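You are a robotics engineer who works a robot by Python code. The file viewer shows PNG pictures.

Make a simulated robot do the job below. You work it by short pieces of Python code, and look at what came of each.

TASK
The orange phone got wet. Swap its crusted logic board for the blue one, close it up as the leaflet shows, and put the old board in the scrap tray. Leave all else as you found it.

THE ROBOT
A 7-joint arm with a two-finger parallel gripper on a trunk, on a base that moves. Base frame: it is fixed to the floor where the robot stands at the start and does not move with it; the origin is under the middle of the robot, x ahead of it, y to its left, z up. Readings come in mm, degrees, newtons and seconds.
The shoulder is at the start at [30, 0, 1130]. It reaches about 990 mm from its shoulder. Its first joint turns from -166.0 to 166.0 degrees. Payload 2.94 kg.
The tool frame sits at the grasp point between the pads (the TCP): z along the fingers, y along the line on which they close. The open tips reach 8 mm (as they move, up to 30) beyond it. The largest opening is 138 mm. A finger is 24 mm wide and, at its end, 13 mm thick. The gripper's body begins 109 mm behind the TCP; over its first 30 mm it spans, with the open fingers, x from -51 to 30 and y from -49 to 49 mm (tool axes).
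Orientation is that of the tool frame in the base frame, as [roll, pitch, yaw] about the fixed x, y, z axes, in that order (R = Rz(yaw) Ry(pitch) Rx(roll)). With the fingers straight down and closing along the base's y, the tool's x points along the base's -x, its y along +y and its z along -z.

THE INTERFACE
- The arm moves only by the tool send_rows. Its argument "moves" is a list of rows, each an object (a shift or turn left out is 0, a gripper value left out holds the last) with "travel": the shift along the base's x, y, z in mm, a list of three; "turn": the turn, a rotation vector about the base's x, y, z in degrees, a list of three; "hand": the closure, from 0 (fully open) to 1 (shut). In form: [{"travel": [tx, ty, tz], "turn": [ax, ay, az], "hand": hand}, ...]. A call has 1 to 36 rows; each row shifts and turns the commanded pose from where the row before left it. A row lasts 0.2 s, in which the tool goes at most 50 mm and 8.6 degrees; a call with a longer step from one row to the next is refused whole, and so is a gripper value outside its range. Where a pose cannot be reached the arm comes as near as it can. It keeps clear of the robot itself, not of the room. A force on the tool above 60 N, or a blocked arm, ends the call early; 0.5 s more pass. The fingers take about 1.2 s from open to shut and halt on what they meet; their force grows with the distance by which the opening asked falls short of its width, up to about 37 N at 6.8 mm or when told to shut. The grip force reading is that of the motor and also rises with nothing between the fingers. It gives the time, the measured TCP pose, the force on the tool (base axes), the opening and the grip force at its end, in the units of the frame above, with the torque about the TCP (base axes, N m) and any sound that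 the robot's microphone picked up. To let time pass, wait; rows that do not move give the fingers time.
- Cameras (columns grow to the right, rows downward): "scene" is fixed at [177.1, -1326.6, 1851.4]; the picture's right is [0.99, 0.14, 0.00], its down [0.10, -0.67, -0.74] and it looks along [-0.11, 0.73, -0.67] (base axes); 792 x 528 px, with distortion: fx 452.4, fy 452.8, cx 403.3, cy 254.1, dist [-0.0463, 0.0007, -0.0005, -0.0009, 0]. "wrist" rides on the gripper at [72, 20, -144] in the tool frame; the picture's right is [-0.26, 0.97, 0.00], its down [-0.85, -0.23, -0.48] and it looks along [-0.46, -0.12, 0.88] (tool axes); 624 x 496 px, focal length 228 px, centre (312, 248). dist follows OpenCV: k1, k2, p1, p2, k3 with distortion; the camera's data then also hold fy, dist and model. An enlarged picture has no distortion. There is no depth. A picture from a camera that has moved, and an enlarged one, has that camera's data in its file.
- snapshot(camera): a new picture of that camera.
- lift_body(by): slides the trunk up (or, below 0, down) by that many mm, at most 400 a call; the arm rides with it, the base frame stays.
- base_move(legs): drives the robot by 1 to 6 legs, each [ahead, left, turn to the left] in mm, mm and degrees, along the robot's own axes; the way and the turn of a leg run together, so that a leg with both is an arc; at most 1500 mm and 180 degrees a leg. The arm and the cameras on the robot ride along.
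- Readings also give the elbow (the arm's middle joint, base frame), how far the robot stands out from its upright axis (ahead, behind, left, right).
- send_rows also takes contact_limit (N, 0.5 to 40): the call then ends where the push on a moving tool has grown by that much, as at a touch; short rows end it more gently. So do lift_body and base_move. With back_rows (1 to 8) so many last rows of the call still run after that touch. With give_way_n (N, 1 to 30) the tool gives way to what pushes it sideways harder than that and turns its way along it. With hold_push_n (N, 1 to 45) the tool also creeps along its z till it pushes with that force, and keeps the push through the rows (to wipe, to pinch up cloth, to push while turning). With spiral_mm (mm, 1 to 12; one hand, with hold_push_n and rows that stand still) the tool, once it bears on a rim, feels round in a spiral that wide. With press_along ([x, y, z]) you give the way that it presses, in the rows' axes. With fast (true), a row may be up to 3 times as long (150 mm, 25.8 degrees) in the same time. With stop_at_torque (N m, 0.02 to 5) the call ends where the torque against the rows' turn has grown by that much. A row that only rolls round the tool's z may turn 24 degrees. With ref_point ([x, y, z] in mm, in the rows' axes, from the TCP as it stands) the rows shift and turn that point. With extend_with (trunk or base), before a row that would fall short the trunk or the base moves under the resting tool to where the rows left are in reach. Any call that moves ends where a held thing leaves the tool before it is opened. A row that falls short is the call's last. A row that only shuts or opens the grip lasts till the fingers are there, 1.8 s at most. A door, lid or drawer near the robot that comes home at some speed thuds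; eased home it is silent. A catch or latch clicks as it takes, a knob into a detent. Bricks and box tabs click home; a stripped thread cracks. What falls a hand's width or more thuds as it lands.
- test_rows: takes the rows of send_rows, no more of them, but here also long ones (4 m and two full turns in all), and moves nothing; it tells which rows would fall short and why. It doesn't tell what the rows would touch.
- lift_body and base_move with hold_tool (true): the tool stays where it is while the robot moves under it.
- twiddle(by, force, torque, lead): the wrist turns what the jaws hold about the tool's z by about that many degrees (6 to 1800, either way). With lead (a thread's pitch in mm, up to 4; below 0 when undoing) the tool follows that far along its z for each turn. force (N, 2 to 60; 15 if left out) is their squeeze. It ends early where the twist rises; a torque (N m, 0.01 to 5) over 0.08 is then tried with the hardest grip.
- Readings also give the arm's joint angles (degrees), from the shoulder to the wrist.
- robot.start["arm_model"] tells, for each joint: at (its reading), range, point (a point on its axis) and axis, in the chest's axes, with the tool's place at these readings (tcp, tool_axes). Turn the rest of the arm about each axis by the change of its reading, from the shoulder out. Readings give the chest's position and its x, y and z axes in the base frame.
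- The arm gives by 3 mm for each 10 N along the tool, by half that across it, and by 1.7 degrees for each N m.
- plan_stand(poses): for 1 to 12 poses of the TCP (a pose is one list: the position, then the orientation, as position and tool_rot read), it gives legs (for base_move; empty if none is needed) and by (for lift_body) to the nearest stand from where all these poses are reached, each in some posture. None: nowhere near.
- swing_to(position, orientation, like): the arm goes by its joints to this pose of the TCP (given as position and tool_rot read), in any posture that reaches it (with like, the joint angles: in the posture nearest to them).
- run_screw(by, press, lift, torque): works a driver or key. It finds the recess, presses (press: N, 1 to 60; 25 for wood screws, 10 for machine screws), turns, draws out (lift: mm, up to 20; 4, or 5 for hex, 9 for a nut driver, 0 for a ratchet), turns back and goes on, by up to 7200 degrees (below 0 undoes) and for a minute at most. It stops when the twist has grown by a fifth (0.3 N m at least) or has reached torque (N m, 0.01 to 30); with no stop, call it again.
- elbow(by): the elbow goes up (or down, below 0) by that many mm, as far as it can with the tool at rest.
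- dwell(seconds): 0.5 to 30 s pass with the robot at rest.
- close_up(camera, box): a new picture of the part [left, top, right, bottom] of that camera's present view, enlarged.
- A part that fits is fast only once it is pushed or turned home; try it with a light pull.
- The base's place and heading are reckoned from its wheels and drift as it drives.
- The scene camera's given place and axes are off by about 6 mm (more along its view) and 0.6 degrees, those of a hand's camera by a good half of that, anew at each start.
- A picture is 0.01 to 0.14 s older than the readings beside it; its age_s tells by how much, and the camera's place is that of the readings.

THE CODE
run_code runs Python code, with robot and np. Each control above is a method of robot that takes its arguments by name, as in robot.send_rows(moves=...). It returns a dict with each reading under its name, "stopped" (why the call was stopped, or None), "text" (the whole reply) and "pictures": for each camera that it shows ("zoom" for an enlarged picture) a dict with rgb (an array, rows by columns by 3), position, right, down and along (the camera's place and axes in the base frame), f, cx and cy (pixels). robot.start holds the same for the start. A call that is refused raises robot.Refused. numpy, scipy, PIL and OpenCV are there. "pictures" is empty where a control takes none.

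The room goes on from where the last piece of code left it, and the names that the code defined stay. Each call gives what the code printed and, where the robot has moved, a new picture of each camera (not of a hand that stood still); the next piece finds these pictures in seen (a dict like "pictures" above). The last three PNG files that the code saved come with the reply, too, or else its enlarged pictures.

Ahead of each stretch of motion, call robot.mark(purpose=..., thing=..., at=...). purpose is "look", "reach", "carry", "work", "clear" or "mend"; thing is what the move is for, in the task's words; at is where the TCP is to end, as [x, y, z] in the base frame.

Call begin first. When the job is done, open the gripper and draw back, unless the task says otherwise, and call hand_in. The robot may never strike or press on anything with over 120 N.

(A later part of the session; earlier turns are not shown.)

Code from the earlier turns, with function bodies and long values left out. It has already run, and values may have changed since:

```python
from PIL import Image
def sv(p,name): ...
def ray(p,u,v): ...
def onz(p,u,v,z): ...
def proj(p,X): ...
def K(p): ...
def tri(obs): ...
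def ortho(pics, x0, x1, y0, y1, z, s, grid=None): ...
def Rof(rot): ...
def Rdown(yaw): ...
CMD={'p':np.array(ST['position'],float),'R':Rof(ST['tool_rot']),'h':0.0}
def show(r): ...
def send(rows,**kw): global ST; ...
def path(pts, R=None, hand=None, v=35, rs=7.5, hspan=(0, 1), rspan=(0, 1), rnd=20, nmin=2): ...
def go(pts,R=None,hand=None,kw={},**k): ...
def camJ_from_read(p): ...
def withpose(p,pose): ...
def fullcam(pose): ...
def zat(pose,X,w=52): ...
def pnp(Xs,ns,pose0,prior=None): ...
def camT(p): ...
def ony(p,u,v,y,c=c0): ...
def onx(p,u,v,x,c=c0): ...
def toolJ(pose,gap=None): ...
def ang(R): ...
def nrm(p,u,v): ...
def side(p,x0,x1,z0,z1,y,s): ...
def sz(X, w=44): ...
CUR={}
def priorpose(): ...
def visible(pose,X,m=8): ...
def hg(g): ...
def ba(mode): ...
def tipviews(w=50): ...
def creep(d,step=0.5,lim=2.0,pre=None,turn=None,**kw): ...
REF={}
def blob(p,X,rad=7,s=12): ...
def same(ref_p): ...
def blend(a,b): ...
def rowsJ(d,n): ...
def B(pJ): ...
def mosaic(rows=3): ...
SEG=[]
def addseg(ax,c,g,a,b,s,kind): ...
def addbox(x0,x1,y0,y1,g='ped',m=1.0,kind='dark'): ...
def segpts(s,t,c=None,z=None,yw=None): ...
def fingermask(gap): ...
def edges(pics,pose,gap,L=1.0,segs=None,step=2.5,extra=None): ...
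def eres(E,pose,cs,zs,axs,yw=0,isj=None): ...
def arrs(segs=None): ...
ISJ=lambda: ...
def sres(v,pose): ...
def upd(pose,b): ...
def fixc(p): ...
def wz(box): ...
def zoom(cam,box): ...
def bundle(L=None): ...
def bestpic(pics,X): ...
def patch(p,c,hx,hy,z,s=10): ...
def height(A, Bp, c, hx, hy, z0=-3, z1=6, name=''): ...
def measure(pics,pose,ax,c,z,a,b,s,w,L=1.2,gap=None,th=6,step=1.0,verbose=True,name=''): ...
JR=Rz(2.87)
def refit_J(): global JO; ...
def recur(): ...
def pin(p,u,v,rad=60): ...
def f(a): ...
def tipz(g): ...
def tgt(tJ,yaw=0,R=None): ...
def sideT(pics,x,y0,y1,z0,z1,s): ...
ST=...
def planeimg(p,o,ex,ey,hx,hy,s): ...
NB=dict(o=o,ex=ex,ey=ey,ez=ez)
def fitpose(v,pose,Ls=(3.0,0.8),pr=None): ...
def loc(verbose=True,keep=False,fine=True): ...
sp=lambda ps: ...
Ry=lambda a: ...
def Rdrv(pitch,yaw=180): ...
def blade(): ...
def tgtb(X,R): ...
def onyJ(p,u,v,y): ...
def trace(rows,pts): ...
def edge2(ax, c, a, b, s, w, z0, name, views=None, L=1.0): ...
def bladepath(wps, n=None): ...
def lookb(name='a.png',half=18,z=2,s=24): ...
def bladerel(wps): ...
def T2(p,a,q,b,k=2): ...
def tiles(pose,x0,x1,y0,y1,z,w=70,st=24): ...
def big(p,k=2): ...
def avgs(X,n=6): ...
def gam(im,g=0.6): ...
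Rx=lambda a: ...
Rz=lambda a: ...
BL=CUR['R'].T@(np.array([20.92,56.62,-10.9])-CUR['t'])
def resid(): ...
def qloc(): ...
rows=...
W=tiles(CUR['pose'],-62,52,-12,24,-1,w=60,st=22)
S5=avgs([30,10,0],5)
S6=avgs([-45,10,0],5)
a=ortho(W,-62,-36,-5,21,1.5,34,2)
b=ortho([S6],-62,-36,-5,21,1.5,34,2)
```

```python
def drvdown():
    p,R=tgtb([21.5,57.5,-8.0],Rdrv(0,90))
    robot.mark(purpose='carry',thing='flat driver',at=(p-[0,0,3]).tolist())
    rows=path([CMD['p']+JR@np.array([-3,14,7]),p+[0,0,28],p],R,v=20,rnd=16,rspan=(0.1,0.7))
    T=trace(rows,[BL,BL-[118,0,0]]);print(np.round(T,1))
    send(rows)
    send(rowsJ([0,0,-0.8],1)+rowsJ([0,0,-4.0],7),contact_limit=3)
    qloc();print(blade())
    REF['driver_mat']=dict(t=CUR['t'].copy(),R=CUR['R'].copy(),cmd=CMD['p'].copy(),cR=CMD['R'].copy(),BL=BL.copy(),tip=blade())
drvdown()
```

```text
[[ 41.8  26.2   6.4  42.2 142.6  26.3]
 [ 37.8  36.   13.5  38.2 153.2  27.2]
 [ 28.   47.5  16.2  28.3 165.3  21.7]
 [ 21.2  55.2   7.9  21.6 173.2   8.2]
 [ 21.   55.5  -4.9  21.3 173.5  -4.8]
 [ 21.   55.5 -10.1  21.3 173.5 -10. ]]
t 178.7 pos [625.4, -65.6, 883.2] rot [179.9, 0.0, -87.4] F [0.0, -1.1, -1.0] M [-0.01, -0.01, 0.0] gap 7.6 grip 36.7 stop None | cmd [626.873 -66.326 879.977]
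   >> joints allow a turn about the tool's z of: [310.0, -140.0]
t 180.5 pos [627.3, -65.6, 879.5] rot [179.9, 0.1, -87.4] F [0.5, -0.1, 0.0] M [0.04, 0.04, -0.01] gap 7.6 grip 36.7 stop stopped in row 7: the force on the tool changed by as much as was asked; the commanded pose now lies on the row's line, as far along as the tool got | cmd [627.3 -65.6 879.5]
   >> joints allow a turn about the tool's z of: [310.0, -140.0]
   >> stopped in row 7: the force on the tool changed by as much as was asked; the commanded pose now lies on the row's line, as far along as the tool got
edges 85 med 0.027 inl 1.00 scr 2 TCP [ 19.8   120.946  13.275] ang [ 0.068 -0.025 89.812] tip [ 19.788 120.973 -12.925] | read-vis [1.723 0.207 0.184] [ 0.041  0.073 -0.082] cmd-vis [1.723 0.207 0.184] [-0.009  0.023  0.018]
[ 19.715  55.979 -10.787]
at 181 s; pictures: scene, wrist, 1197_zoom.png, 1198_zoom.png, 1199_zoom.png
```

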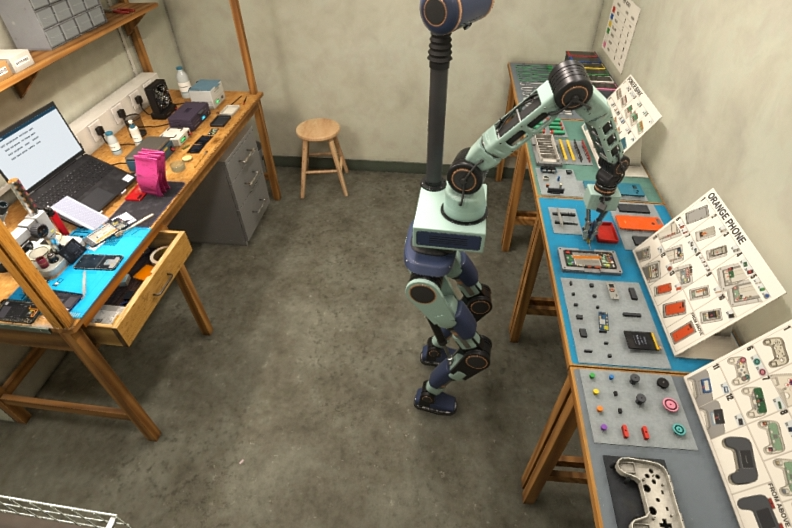

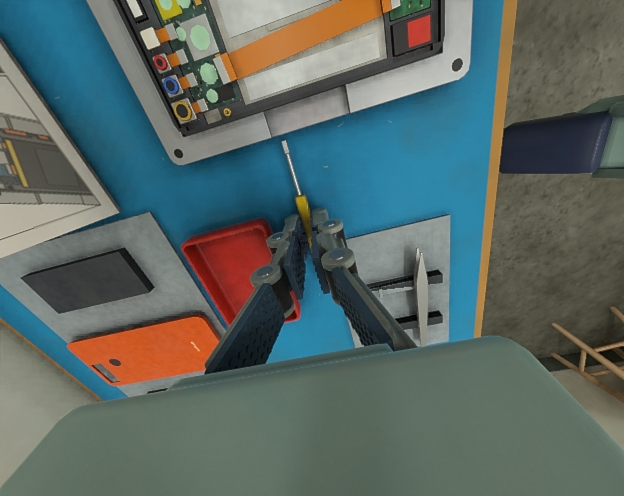

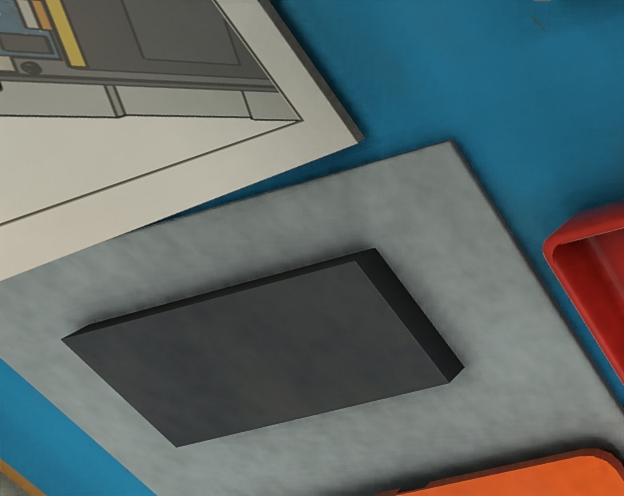

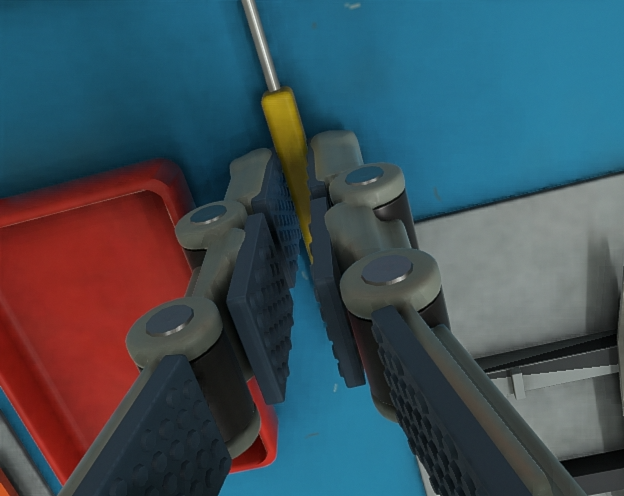

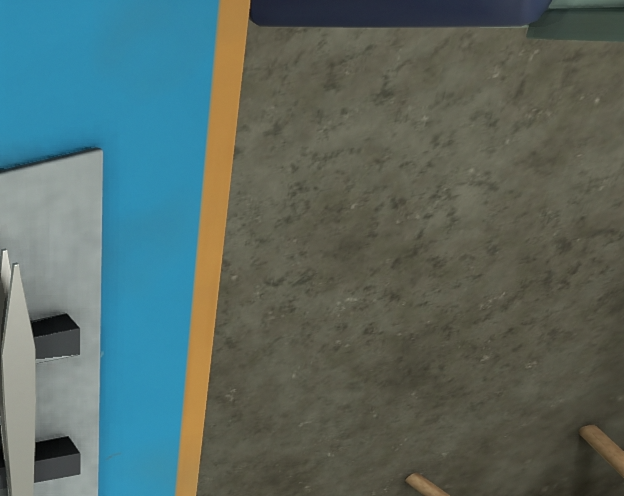

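```python
robot.mark(purpose='clear',thing='flat driver',at=(CMD['p']+[0,0,30]).tolist())
send([{'travel':[0,0,0.4],'hand':hg(12)},{'travel':[0,0,0.6],'hand':hg(15.5)}])
CUR['t']=CUR['t']+[0,0,1.0]
p,R=tgt([30,13.3,27.1+7],3.3)
robot.mark(purpose='reach',thing='flex cable',at=(p-[0,0,6.7]).tolist())
rows=path([CMD['p']+[0,0,42],p+[0,0,14],p],R,v=22,rnd=22,rspan=(0.15,0.92),rs=8.4);print(len(rows))
send(rows+[{}])
qloc()
W=tiles(CUR['pose'],-62,52,-12,36,-1,w=60,st=22)
Image.fromarray(np.hstack([ortho(W,10,52,-6,36,2.6,22,2),ortho(W,-62,-20,-12,30,2.6,22,2)])).save('a.png');print(CUR['pose'][0])
sv(sz([10,5,2],44),'b.png')
```

```text
t 181.7 pos [627.1, -66.1, 879.9] rot [179.9, 0.1, -87.4] F [-0.1, -0.2, 0.7] M [-0.03, -0.03, 0.02] gap 15.9 grip 0.0 stop None | cmd [627.3 -65.6 880.5]
   >> joints allow a turn about the tool's z of: [310.0, -140.0]
21
t 186.2 pos [643.1, -172.6, 898.5] rot [-180.0, -0.1, -173.7] F [-0.1, -0.1, -0.1] M [-0.01, -0.01, 0.02] gap 15.9 grip 0.0 stop None | cmd [ 642.877 -172.6    900.325]
   >> joints allow a turn about the tool's z of: [230.0, -210.0]
edges 181 med 0.014 inl 0.97 scr 2 TCP [31.574 13.627 33.104] ang [0.    0.143 3.413] tip [31.507 13.625  5.921] | read-vis [ 0.372 -0.131 -0.644] [-0.002 -0.043  0.017] cmd-vis [ 0.148 -0.12   1.18 ] [ 0.054 -0.093 -0.283]
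[-37.65   30.558 178.051]
at 186 s; pictures: scene, wrist, a.png, b.png
```

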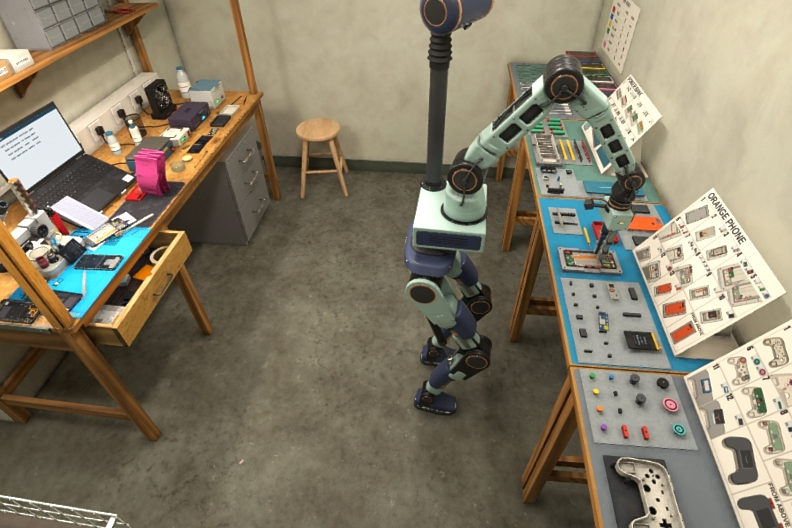

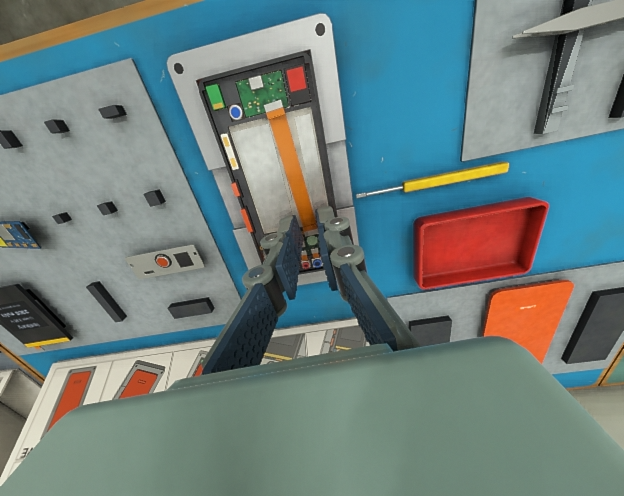

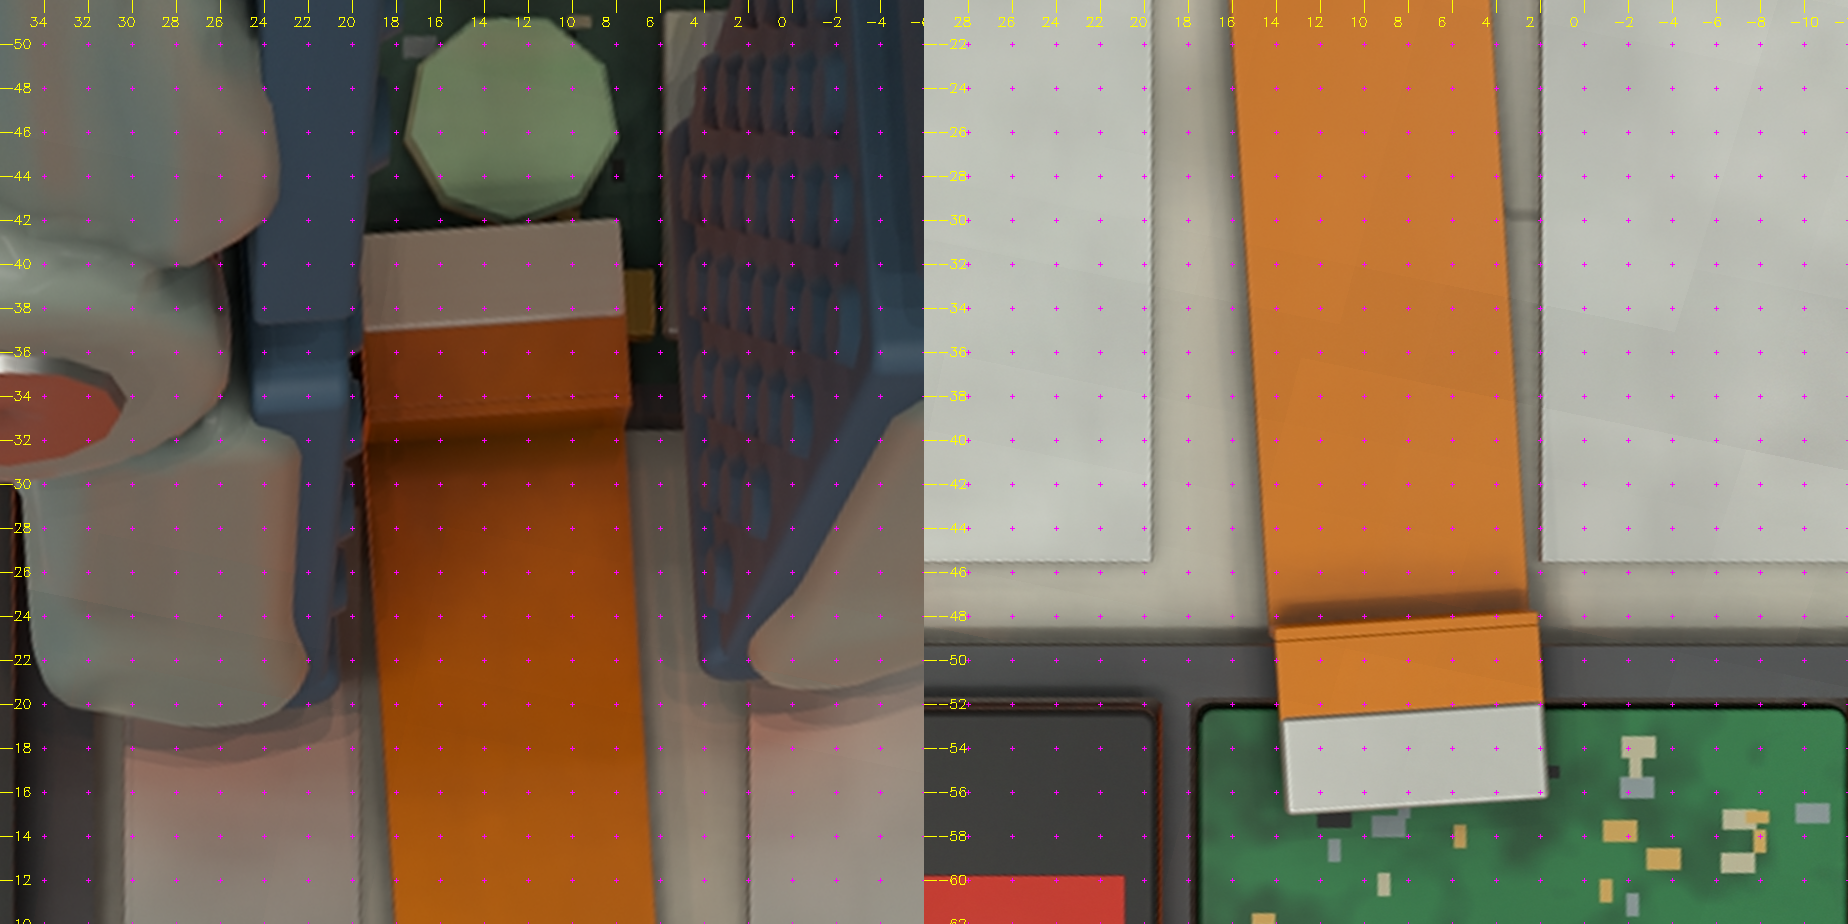

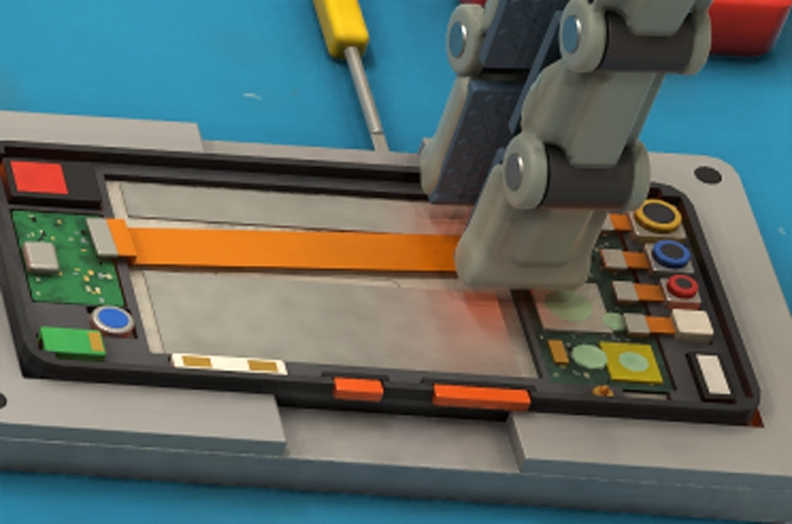

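```python
d=np.array([30.2,13.4,27.0])-CUR['t']
send(rowsJ([d[0],d[1],d[2]+3],2)+rowsJ([0,0,-3],4)+[{},{},{}],contact_limit=4)
qloc()
Image.fromarray(tipviews(50)).save('a.png')
```

```text
t 188.2 pos [641.0, -172.8, 893.8] rot [-180.0, -0.1, -173.7] F [0.3, -0.5, 1.7] M [0.02, -0.03, -0.02] gap 15.9 grip 0.1 stop None | cmd [ 641.515 -172.896  894.221]
   >> mean force: [0.18, -0.21, 1.42]
   >> joints allow a turn about the tool's z of: [230.0, -210.0]
edges 172 med 0.014 inl 0.99 scr 2 TCP [29.927 13.491 27.842] ang [-0.004  0.11   3.443] tip [29.875 13.488  0.659] | read-vis [-0.089 -0.09  -0.082] [ 0.001 -0.01  -0.013] cmd-vis [ 0.421 -0.211  0.338] [ 0.057 -0.06  -0.313]
at 188 s; pictures: scene, wrist, a.png
```

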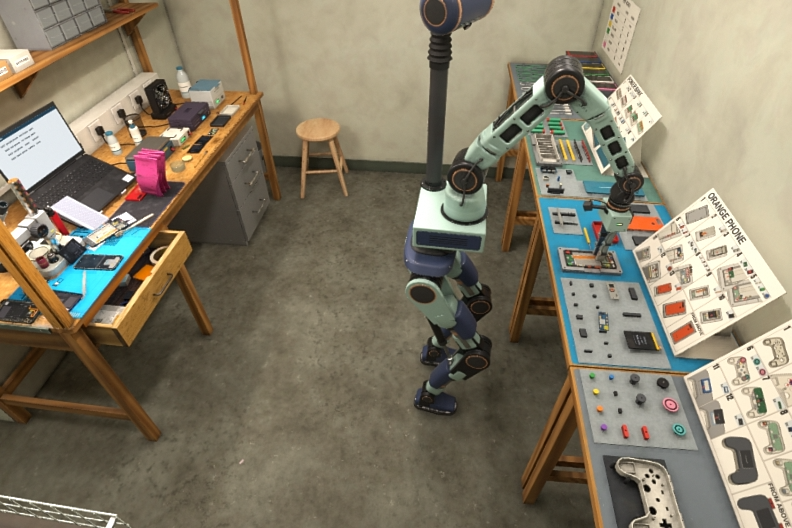

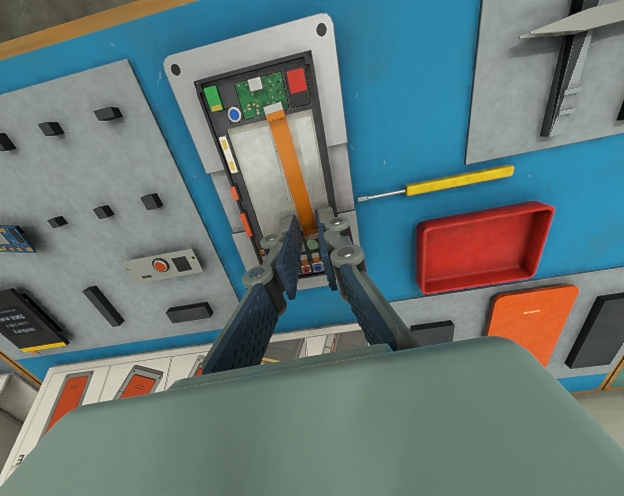

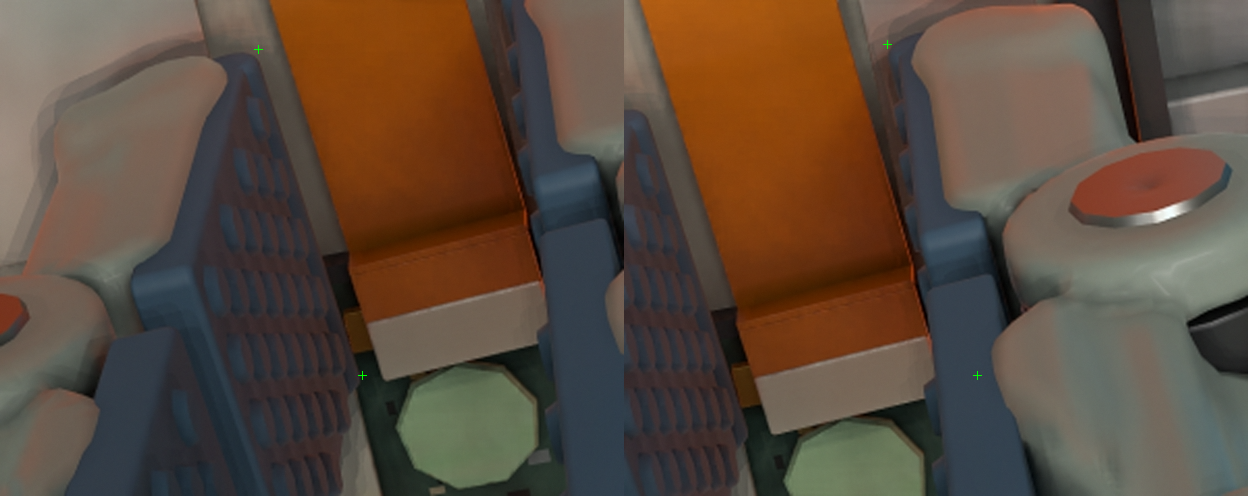

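```python
send([{'hand':hg(9.5),'travel':[0,0,-0.2]},{},{},{},{}])
qloc()
Image.fromarray(tipviews(50)).save('a.png')
sv(sz([-10,5,2],44),'b.png')
```

```text
t 189.6 pos [640.8, -172.8, 893.4] rot [180.0, -0.1, -173.9] F [0.6, -0.4, 2.8] M [-0.04, 0.01, 0.01] gap 12.0 grip 12.7 stop None | cmd [ 641.515 -172.896  894.021]
   >> mean force: [0.07, 0.45, 2.67]
   >> joints allow a turn about the tool's z of: [230.0, -210.0]
edges 174 med 0.014 inl 0.99 scr 2 TCP [29.675 13.556 27.365] ang [-0.011  0.069  3.272] tip [29.643 13.55   0.607] | read-vis [-0.036 -0.144 -0.005] [ 0.007  0.031 -0.042] cmd-vis [ 0.673 -0.276  0.615] [ 0.062 -0.019 -0.142]
at 190 s; pictures: scene, wrist, a.png, b.png
```

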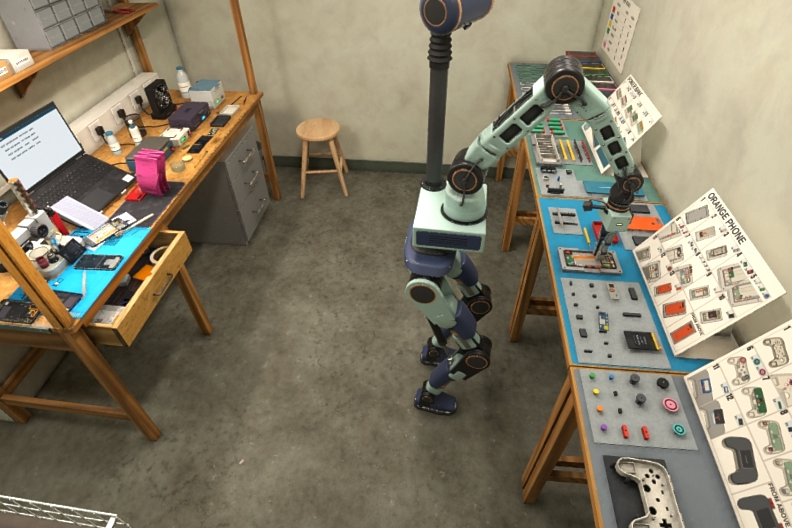

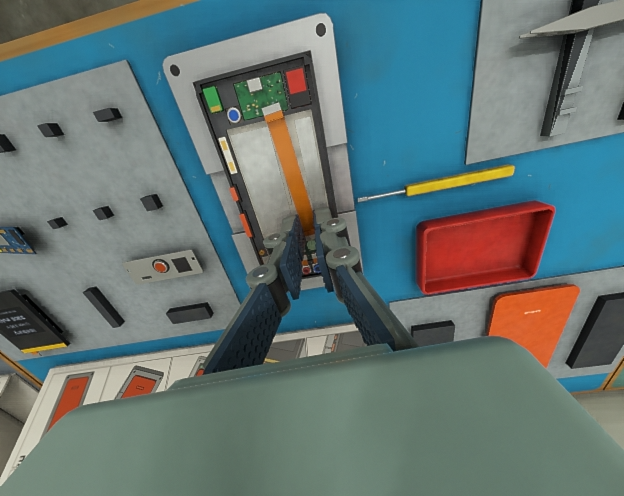

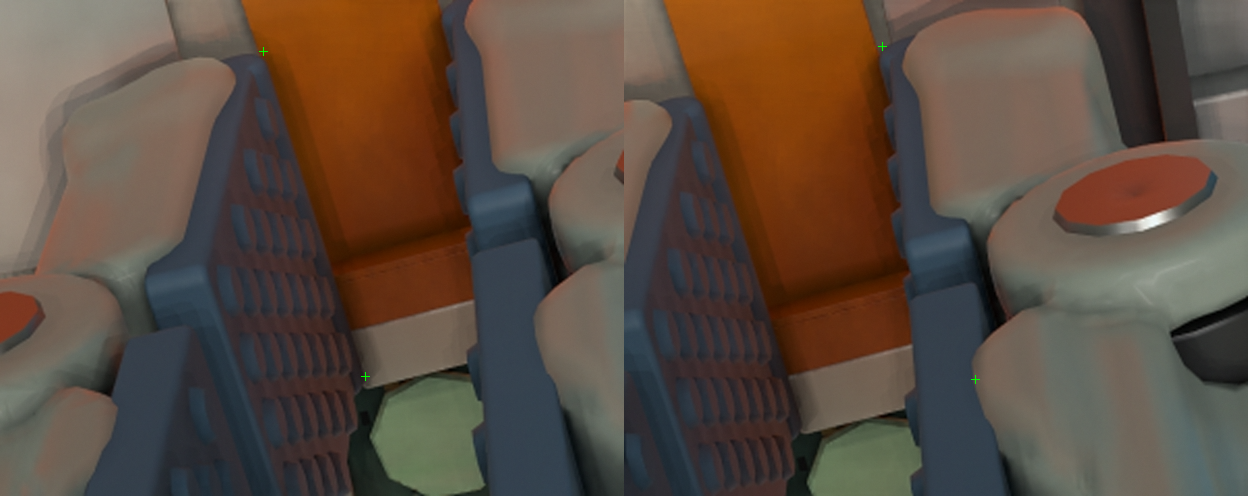

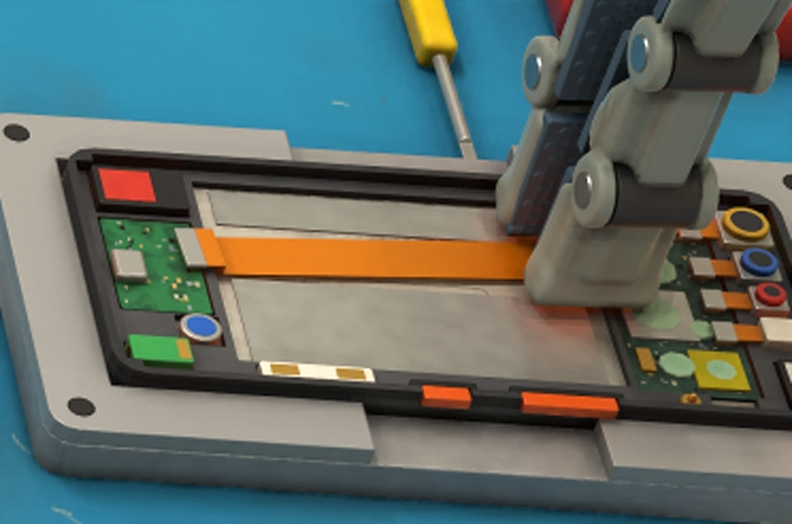

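```python
REF['flex']=dict(pics=[zat(CUR['pose'],X,40) for X in ([-50,8,2],[30,13,2])])
robot.mark(purpose='carry',thing='flex cable',at=(CMD['p']+[0,-2,16]).tolist())
rows=[{'travel':(JR@np.array([0,-0.5,0.8])).tolist(),'turn':[0,0,-0.6]},{'travel':(JR@np.array([0,-0.8,0.8])).tolist(),'turn':[0,0,-1.2]},{'travel':(JR@np.array([0,-0.8,1.5])).tolist(),'turn':[0,0,-1.3]}]+rowsJ([0,0,3],1)+rowsJ([0,0,9],2)
send(rows+[{}])
qloc()
im=[blend(r['rgb'],same(r)['rgb']) for r in REF['flex']['pics']]
Image.fromarray(np.hstack(im)).save('a.png')
sv(sz([-10,5,8],44),'b.png')
```

```text
t 191.2 pos [641.4, -174.8, 909.1] rot [-180.0, -0.1, -176.8] F [0.4, 0.1, 0.2] M [-0.01, 0.05, 0.02] gap 12.0 grip 12.4 stop None | cmd [ 641.62  -174.993  909.121]
   >> joints allow a turn about the tool's z of: [230.0, -220.0]
edges 188 med 0.015 inl 0.97 scr 2 TCP [29.966 11.237 42.926] ang [0.018 0.096 0.279] tip [29.921 11.245 16.169] | read-vis [0.172 0.147 0.134] [-0.018  0.004  0.051] cmd-vis [ 0.382 -0.057  0.154] [ 0.035 -0.049 -0.249]
at 191 s; pictures: scene, wrist, a.png, b.png
```

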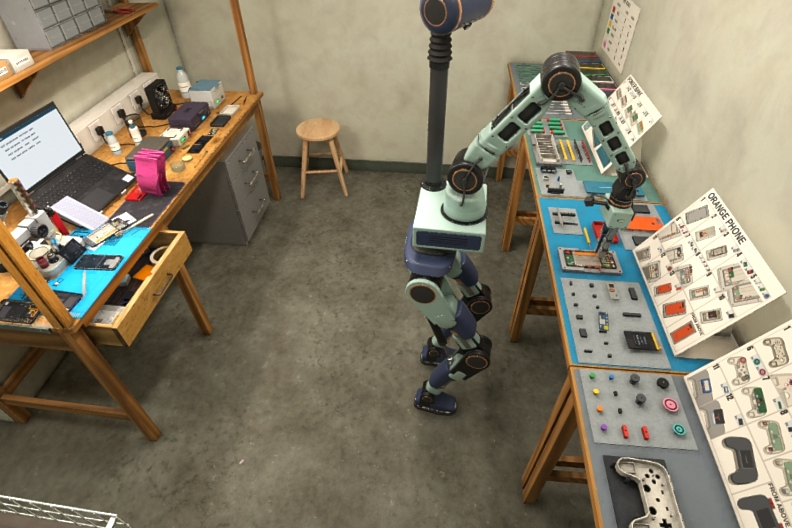

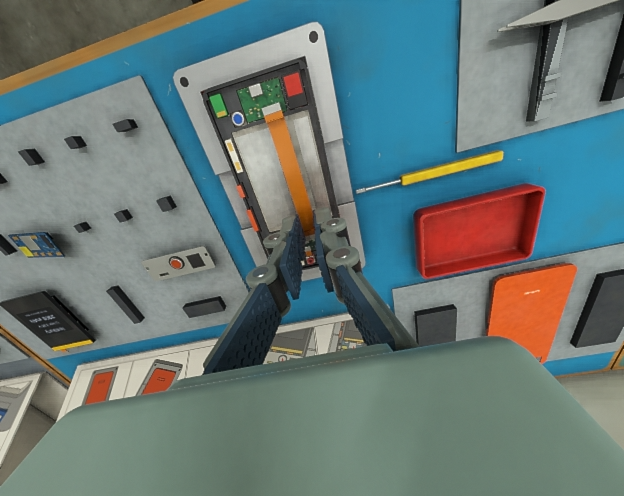

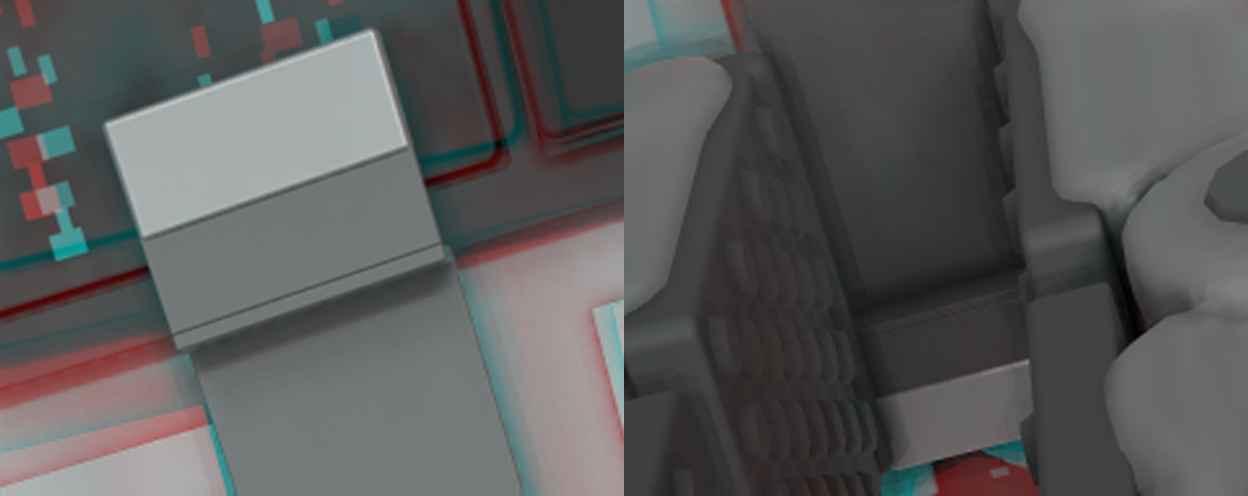

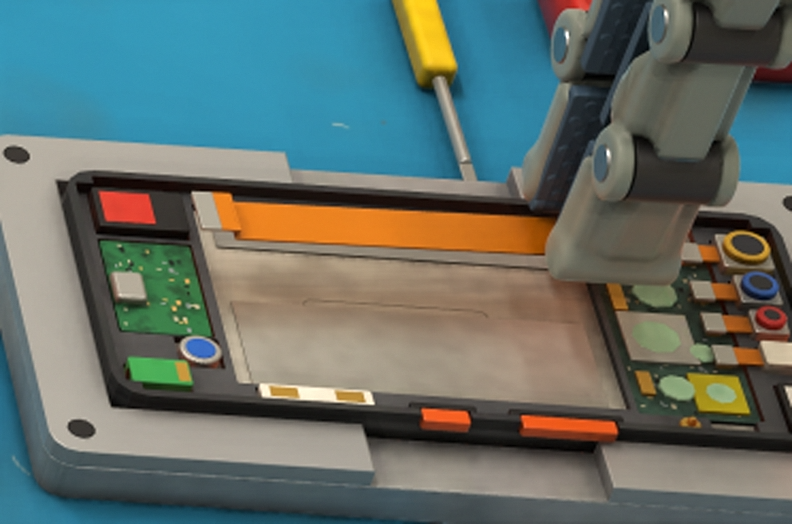

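```python
p,R=tgt([117,-216.2,23.8+5],0.3)
robot.mark(purpose='carry',thing='flex cable',at=(p-[0,0,5]).tolist())
send(path([CMD['p']+JR@np.array([6,-16,14]),p+[0,0,22],p],R,v=30,rnd=20)+[{}])
qloc()
W=tiles(CUR['pose'],20,130,-232,-200,0,w=80,st=30)
Image.fromarray(ortho(W,20,130,-236,-196,1.0,10,5)).save('a.png');print(CUR['pose'][0])
sv(sz([80,-216,0],50),'b.png')
```

```text
t 194.3 pos [740.2, -398.5, 893.7] rot [-180.0, -0.2, -176.8] F [0.2, 0.4, 0.2] M [0.01, 0.0, -0.01] gap 12.0 grip 13.2 stop None | cmd [ 739.933 -397.787  894.994]
   >> joints allow a turn about the tool's z of: [230.0, -170.0]
edges 43 med 0.020 inl 0.81 scr 1 TCP [ 117.22  -217.105   30.374] ang [-0.404  0.59   0.086] tip [ 116.945 -217.294    3.619] | read-vis [ 0.393  0.122 -2.715] [ 0.405 -0.389  0.243] cmd-vis [ 0.162  0.848 -1.42 ] [ 0.455 -0.54   0.043]
[  50.225 -195.15   175.695]
at 194 s; pictures: scene, wrist, a.png, b.png
```

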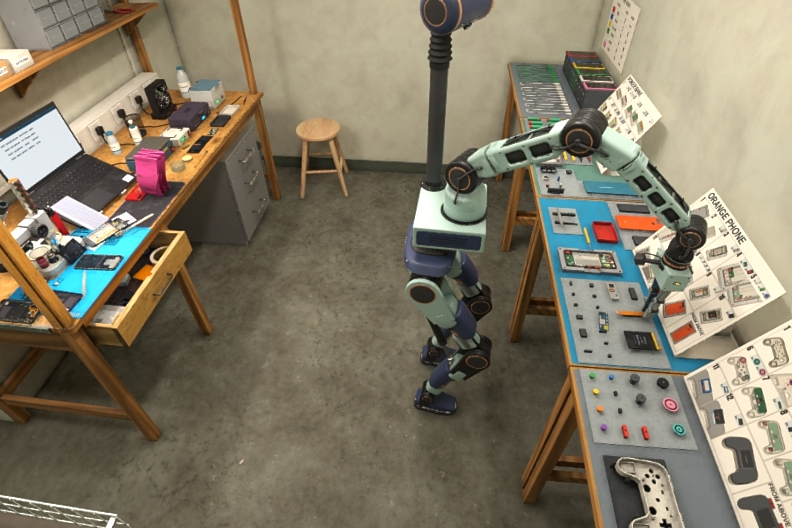

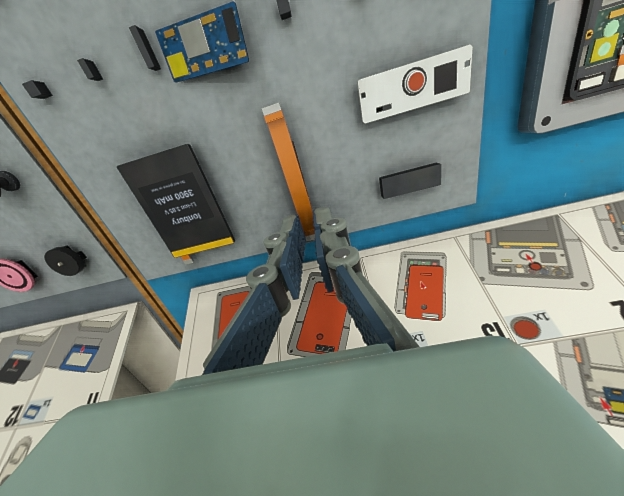

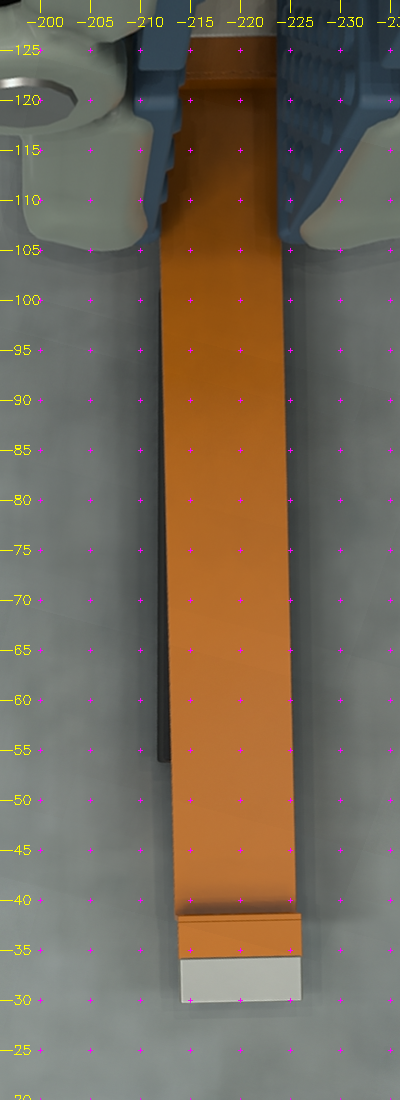

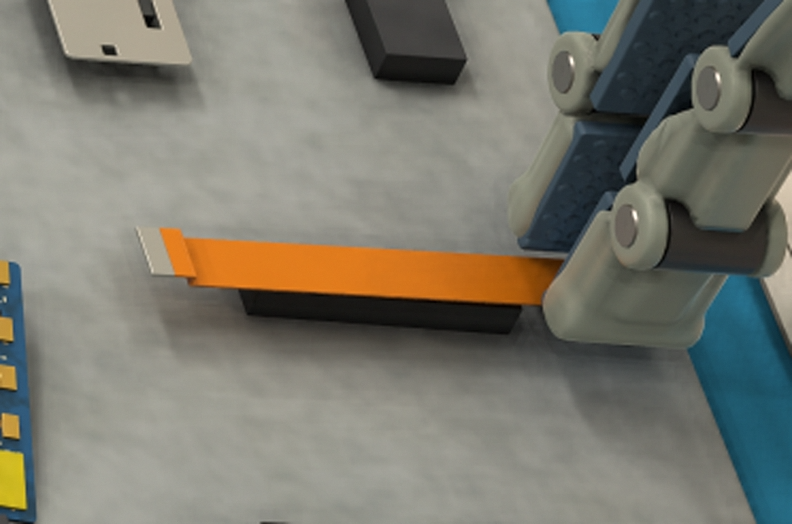

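```python
rows=[{'travel':(JR@np.array([0,0.8,-1.5])).tolist(),'turn':[0,0,-0.5]} for _ in range(2)]+rowsJ([0,0,-3.6],8)
send(rows,contact_limit=2.2)
qloc()
im=[blend(r['rgb'],same(r)['rgb']) for r in REF['flex']['pics']]
Image.fromarray(np.hstack(im)).save('a.png')
sv(sz([80,-216,0],50),'b.png')
```

```text
t 196.1 pos [738.4, -396.3, 890.0] rot [180.0, -0.2, -177.8] F [0.1, -0.1, -0.5] M [-0.02, -0.04, 0.0] gap 12.0 grip 11.6 stop stopped in row 7: the force on the tool changed by as much as was asked; the commanded pose now lies on the row's line, as far along as the tool got | cmd [ 738.4 -396.3  890. ]
   >> joints allow a turn about the tool's z of: [230.0, -180.0]
   >> stopped in row 7: the force on the tool changed by as much as was asked; the commanded pose now lies on the row's line, as far along as the tool got
edges 64 med 0.025 inl 0.84 scr 1 TCP [ 116.298 -214.25    25.062] ang [-0.246  0.1   -0.811] tip [ 116.251 -214.365   -1.695] | read-vis [-0.372 -0.444 -1.102] [0.248 0.098 0.141] cmd-vis [-0.372 -0.444 -1.102] [ 0.296 -0.053 -0.059]
at 196 s; pictures: scene, wrist, a.png, b.png
```

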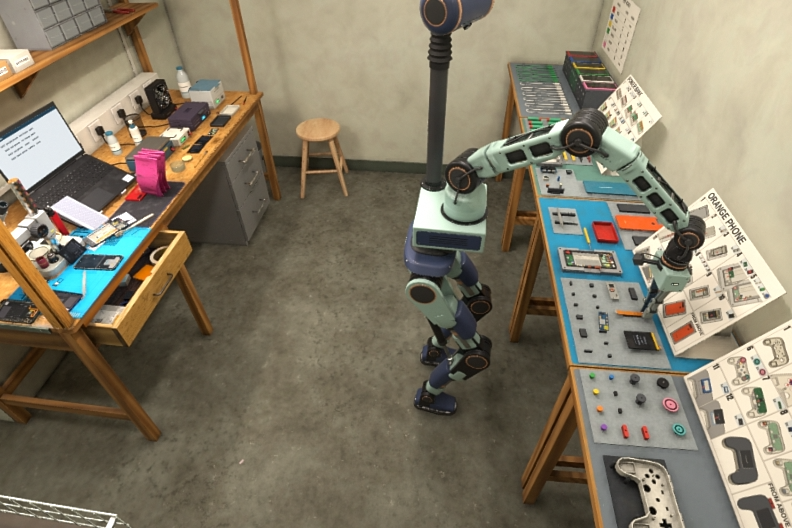

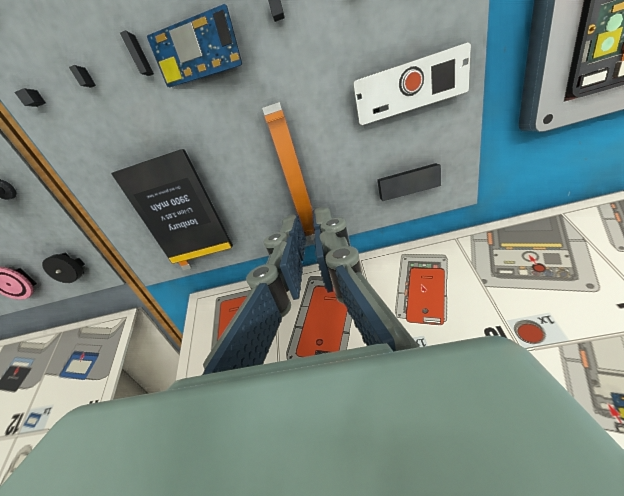

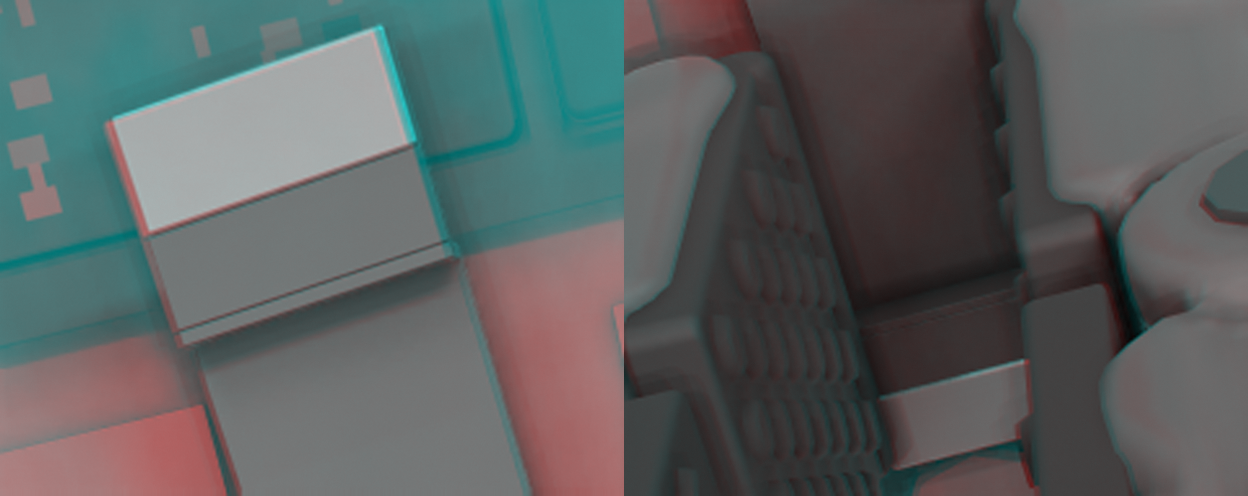

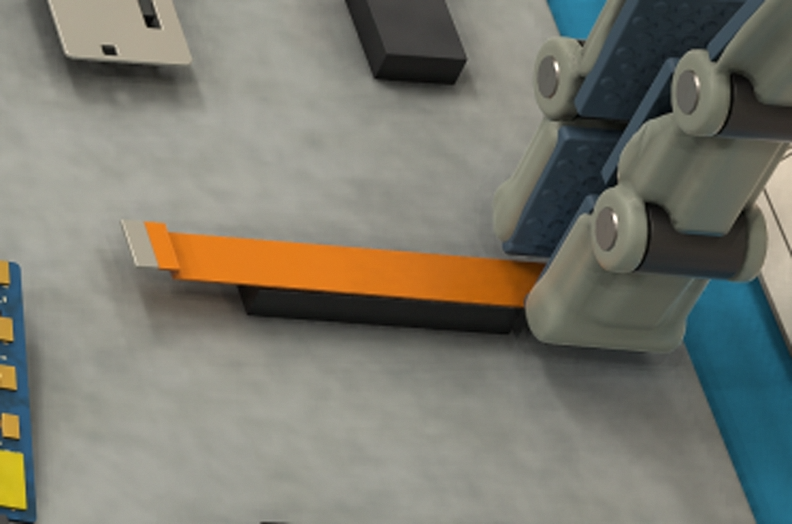

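```python
REF['flex']['put']=dict(cmd=CMD['p'].copy(),cR=CMD['R'].copy(),t=CUR['t'].copy())
loc()
NBV1=(tiles(CUR['pose'],-28,12,-292,-215,-4,w=60,st=22),CUR['pose'])
print(NB, CUR['pose'][0])
Image.fromarray(ortho(NBV1[0],-30,14,-296,-210,-4,20,5)).save('a.png')
S7=avgs([-8,-250,-4],5)
Image.fromarray(big(S7)).save('b.png')
```

```text
edges 60 med 0.018 inl 0.60 scr 0 TCP [ 116.467 -214.152   25.134] ang [-0.156  0.35  -0.757] tip [ 116.303 -214.224   -1.623] | read-vis [-0.541 -0.543 -1.174] [ 0.157 -0.151  0.086] cmd-vis [-0.541 -0.543 -1.174] [ 0.205 -0.302 -0.114]
{'o': array([  -8.492, -249.646,   -4.395]), 'ex': array([ 0.995, -0.098, -0.001]), 'ey': array([0.095, 0.968, 0.232]), 'ez': array([-0.022, -0.231,  0.973])} [  49.183 -191.827  170.264]
at 196 s; pictures: a.png, b.png
```

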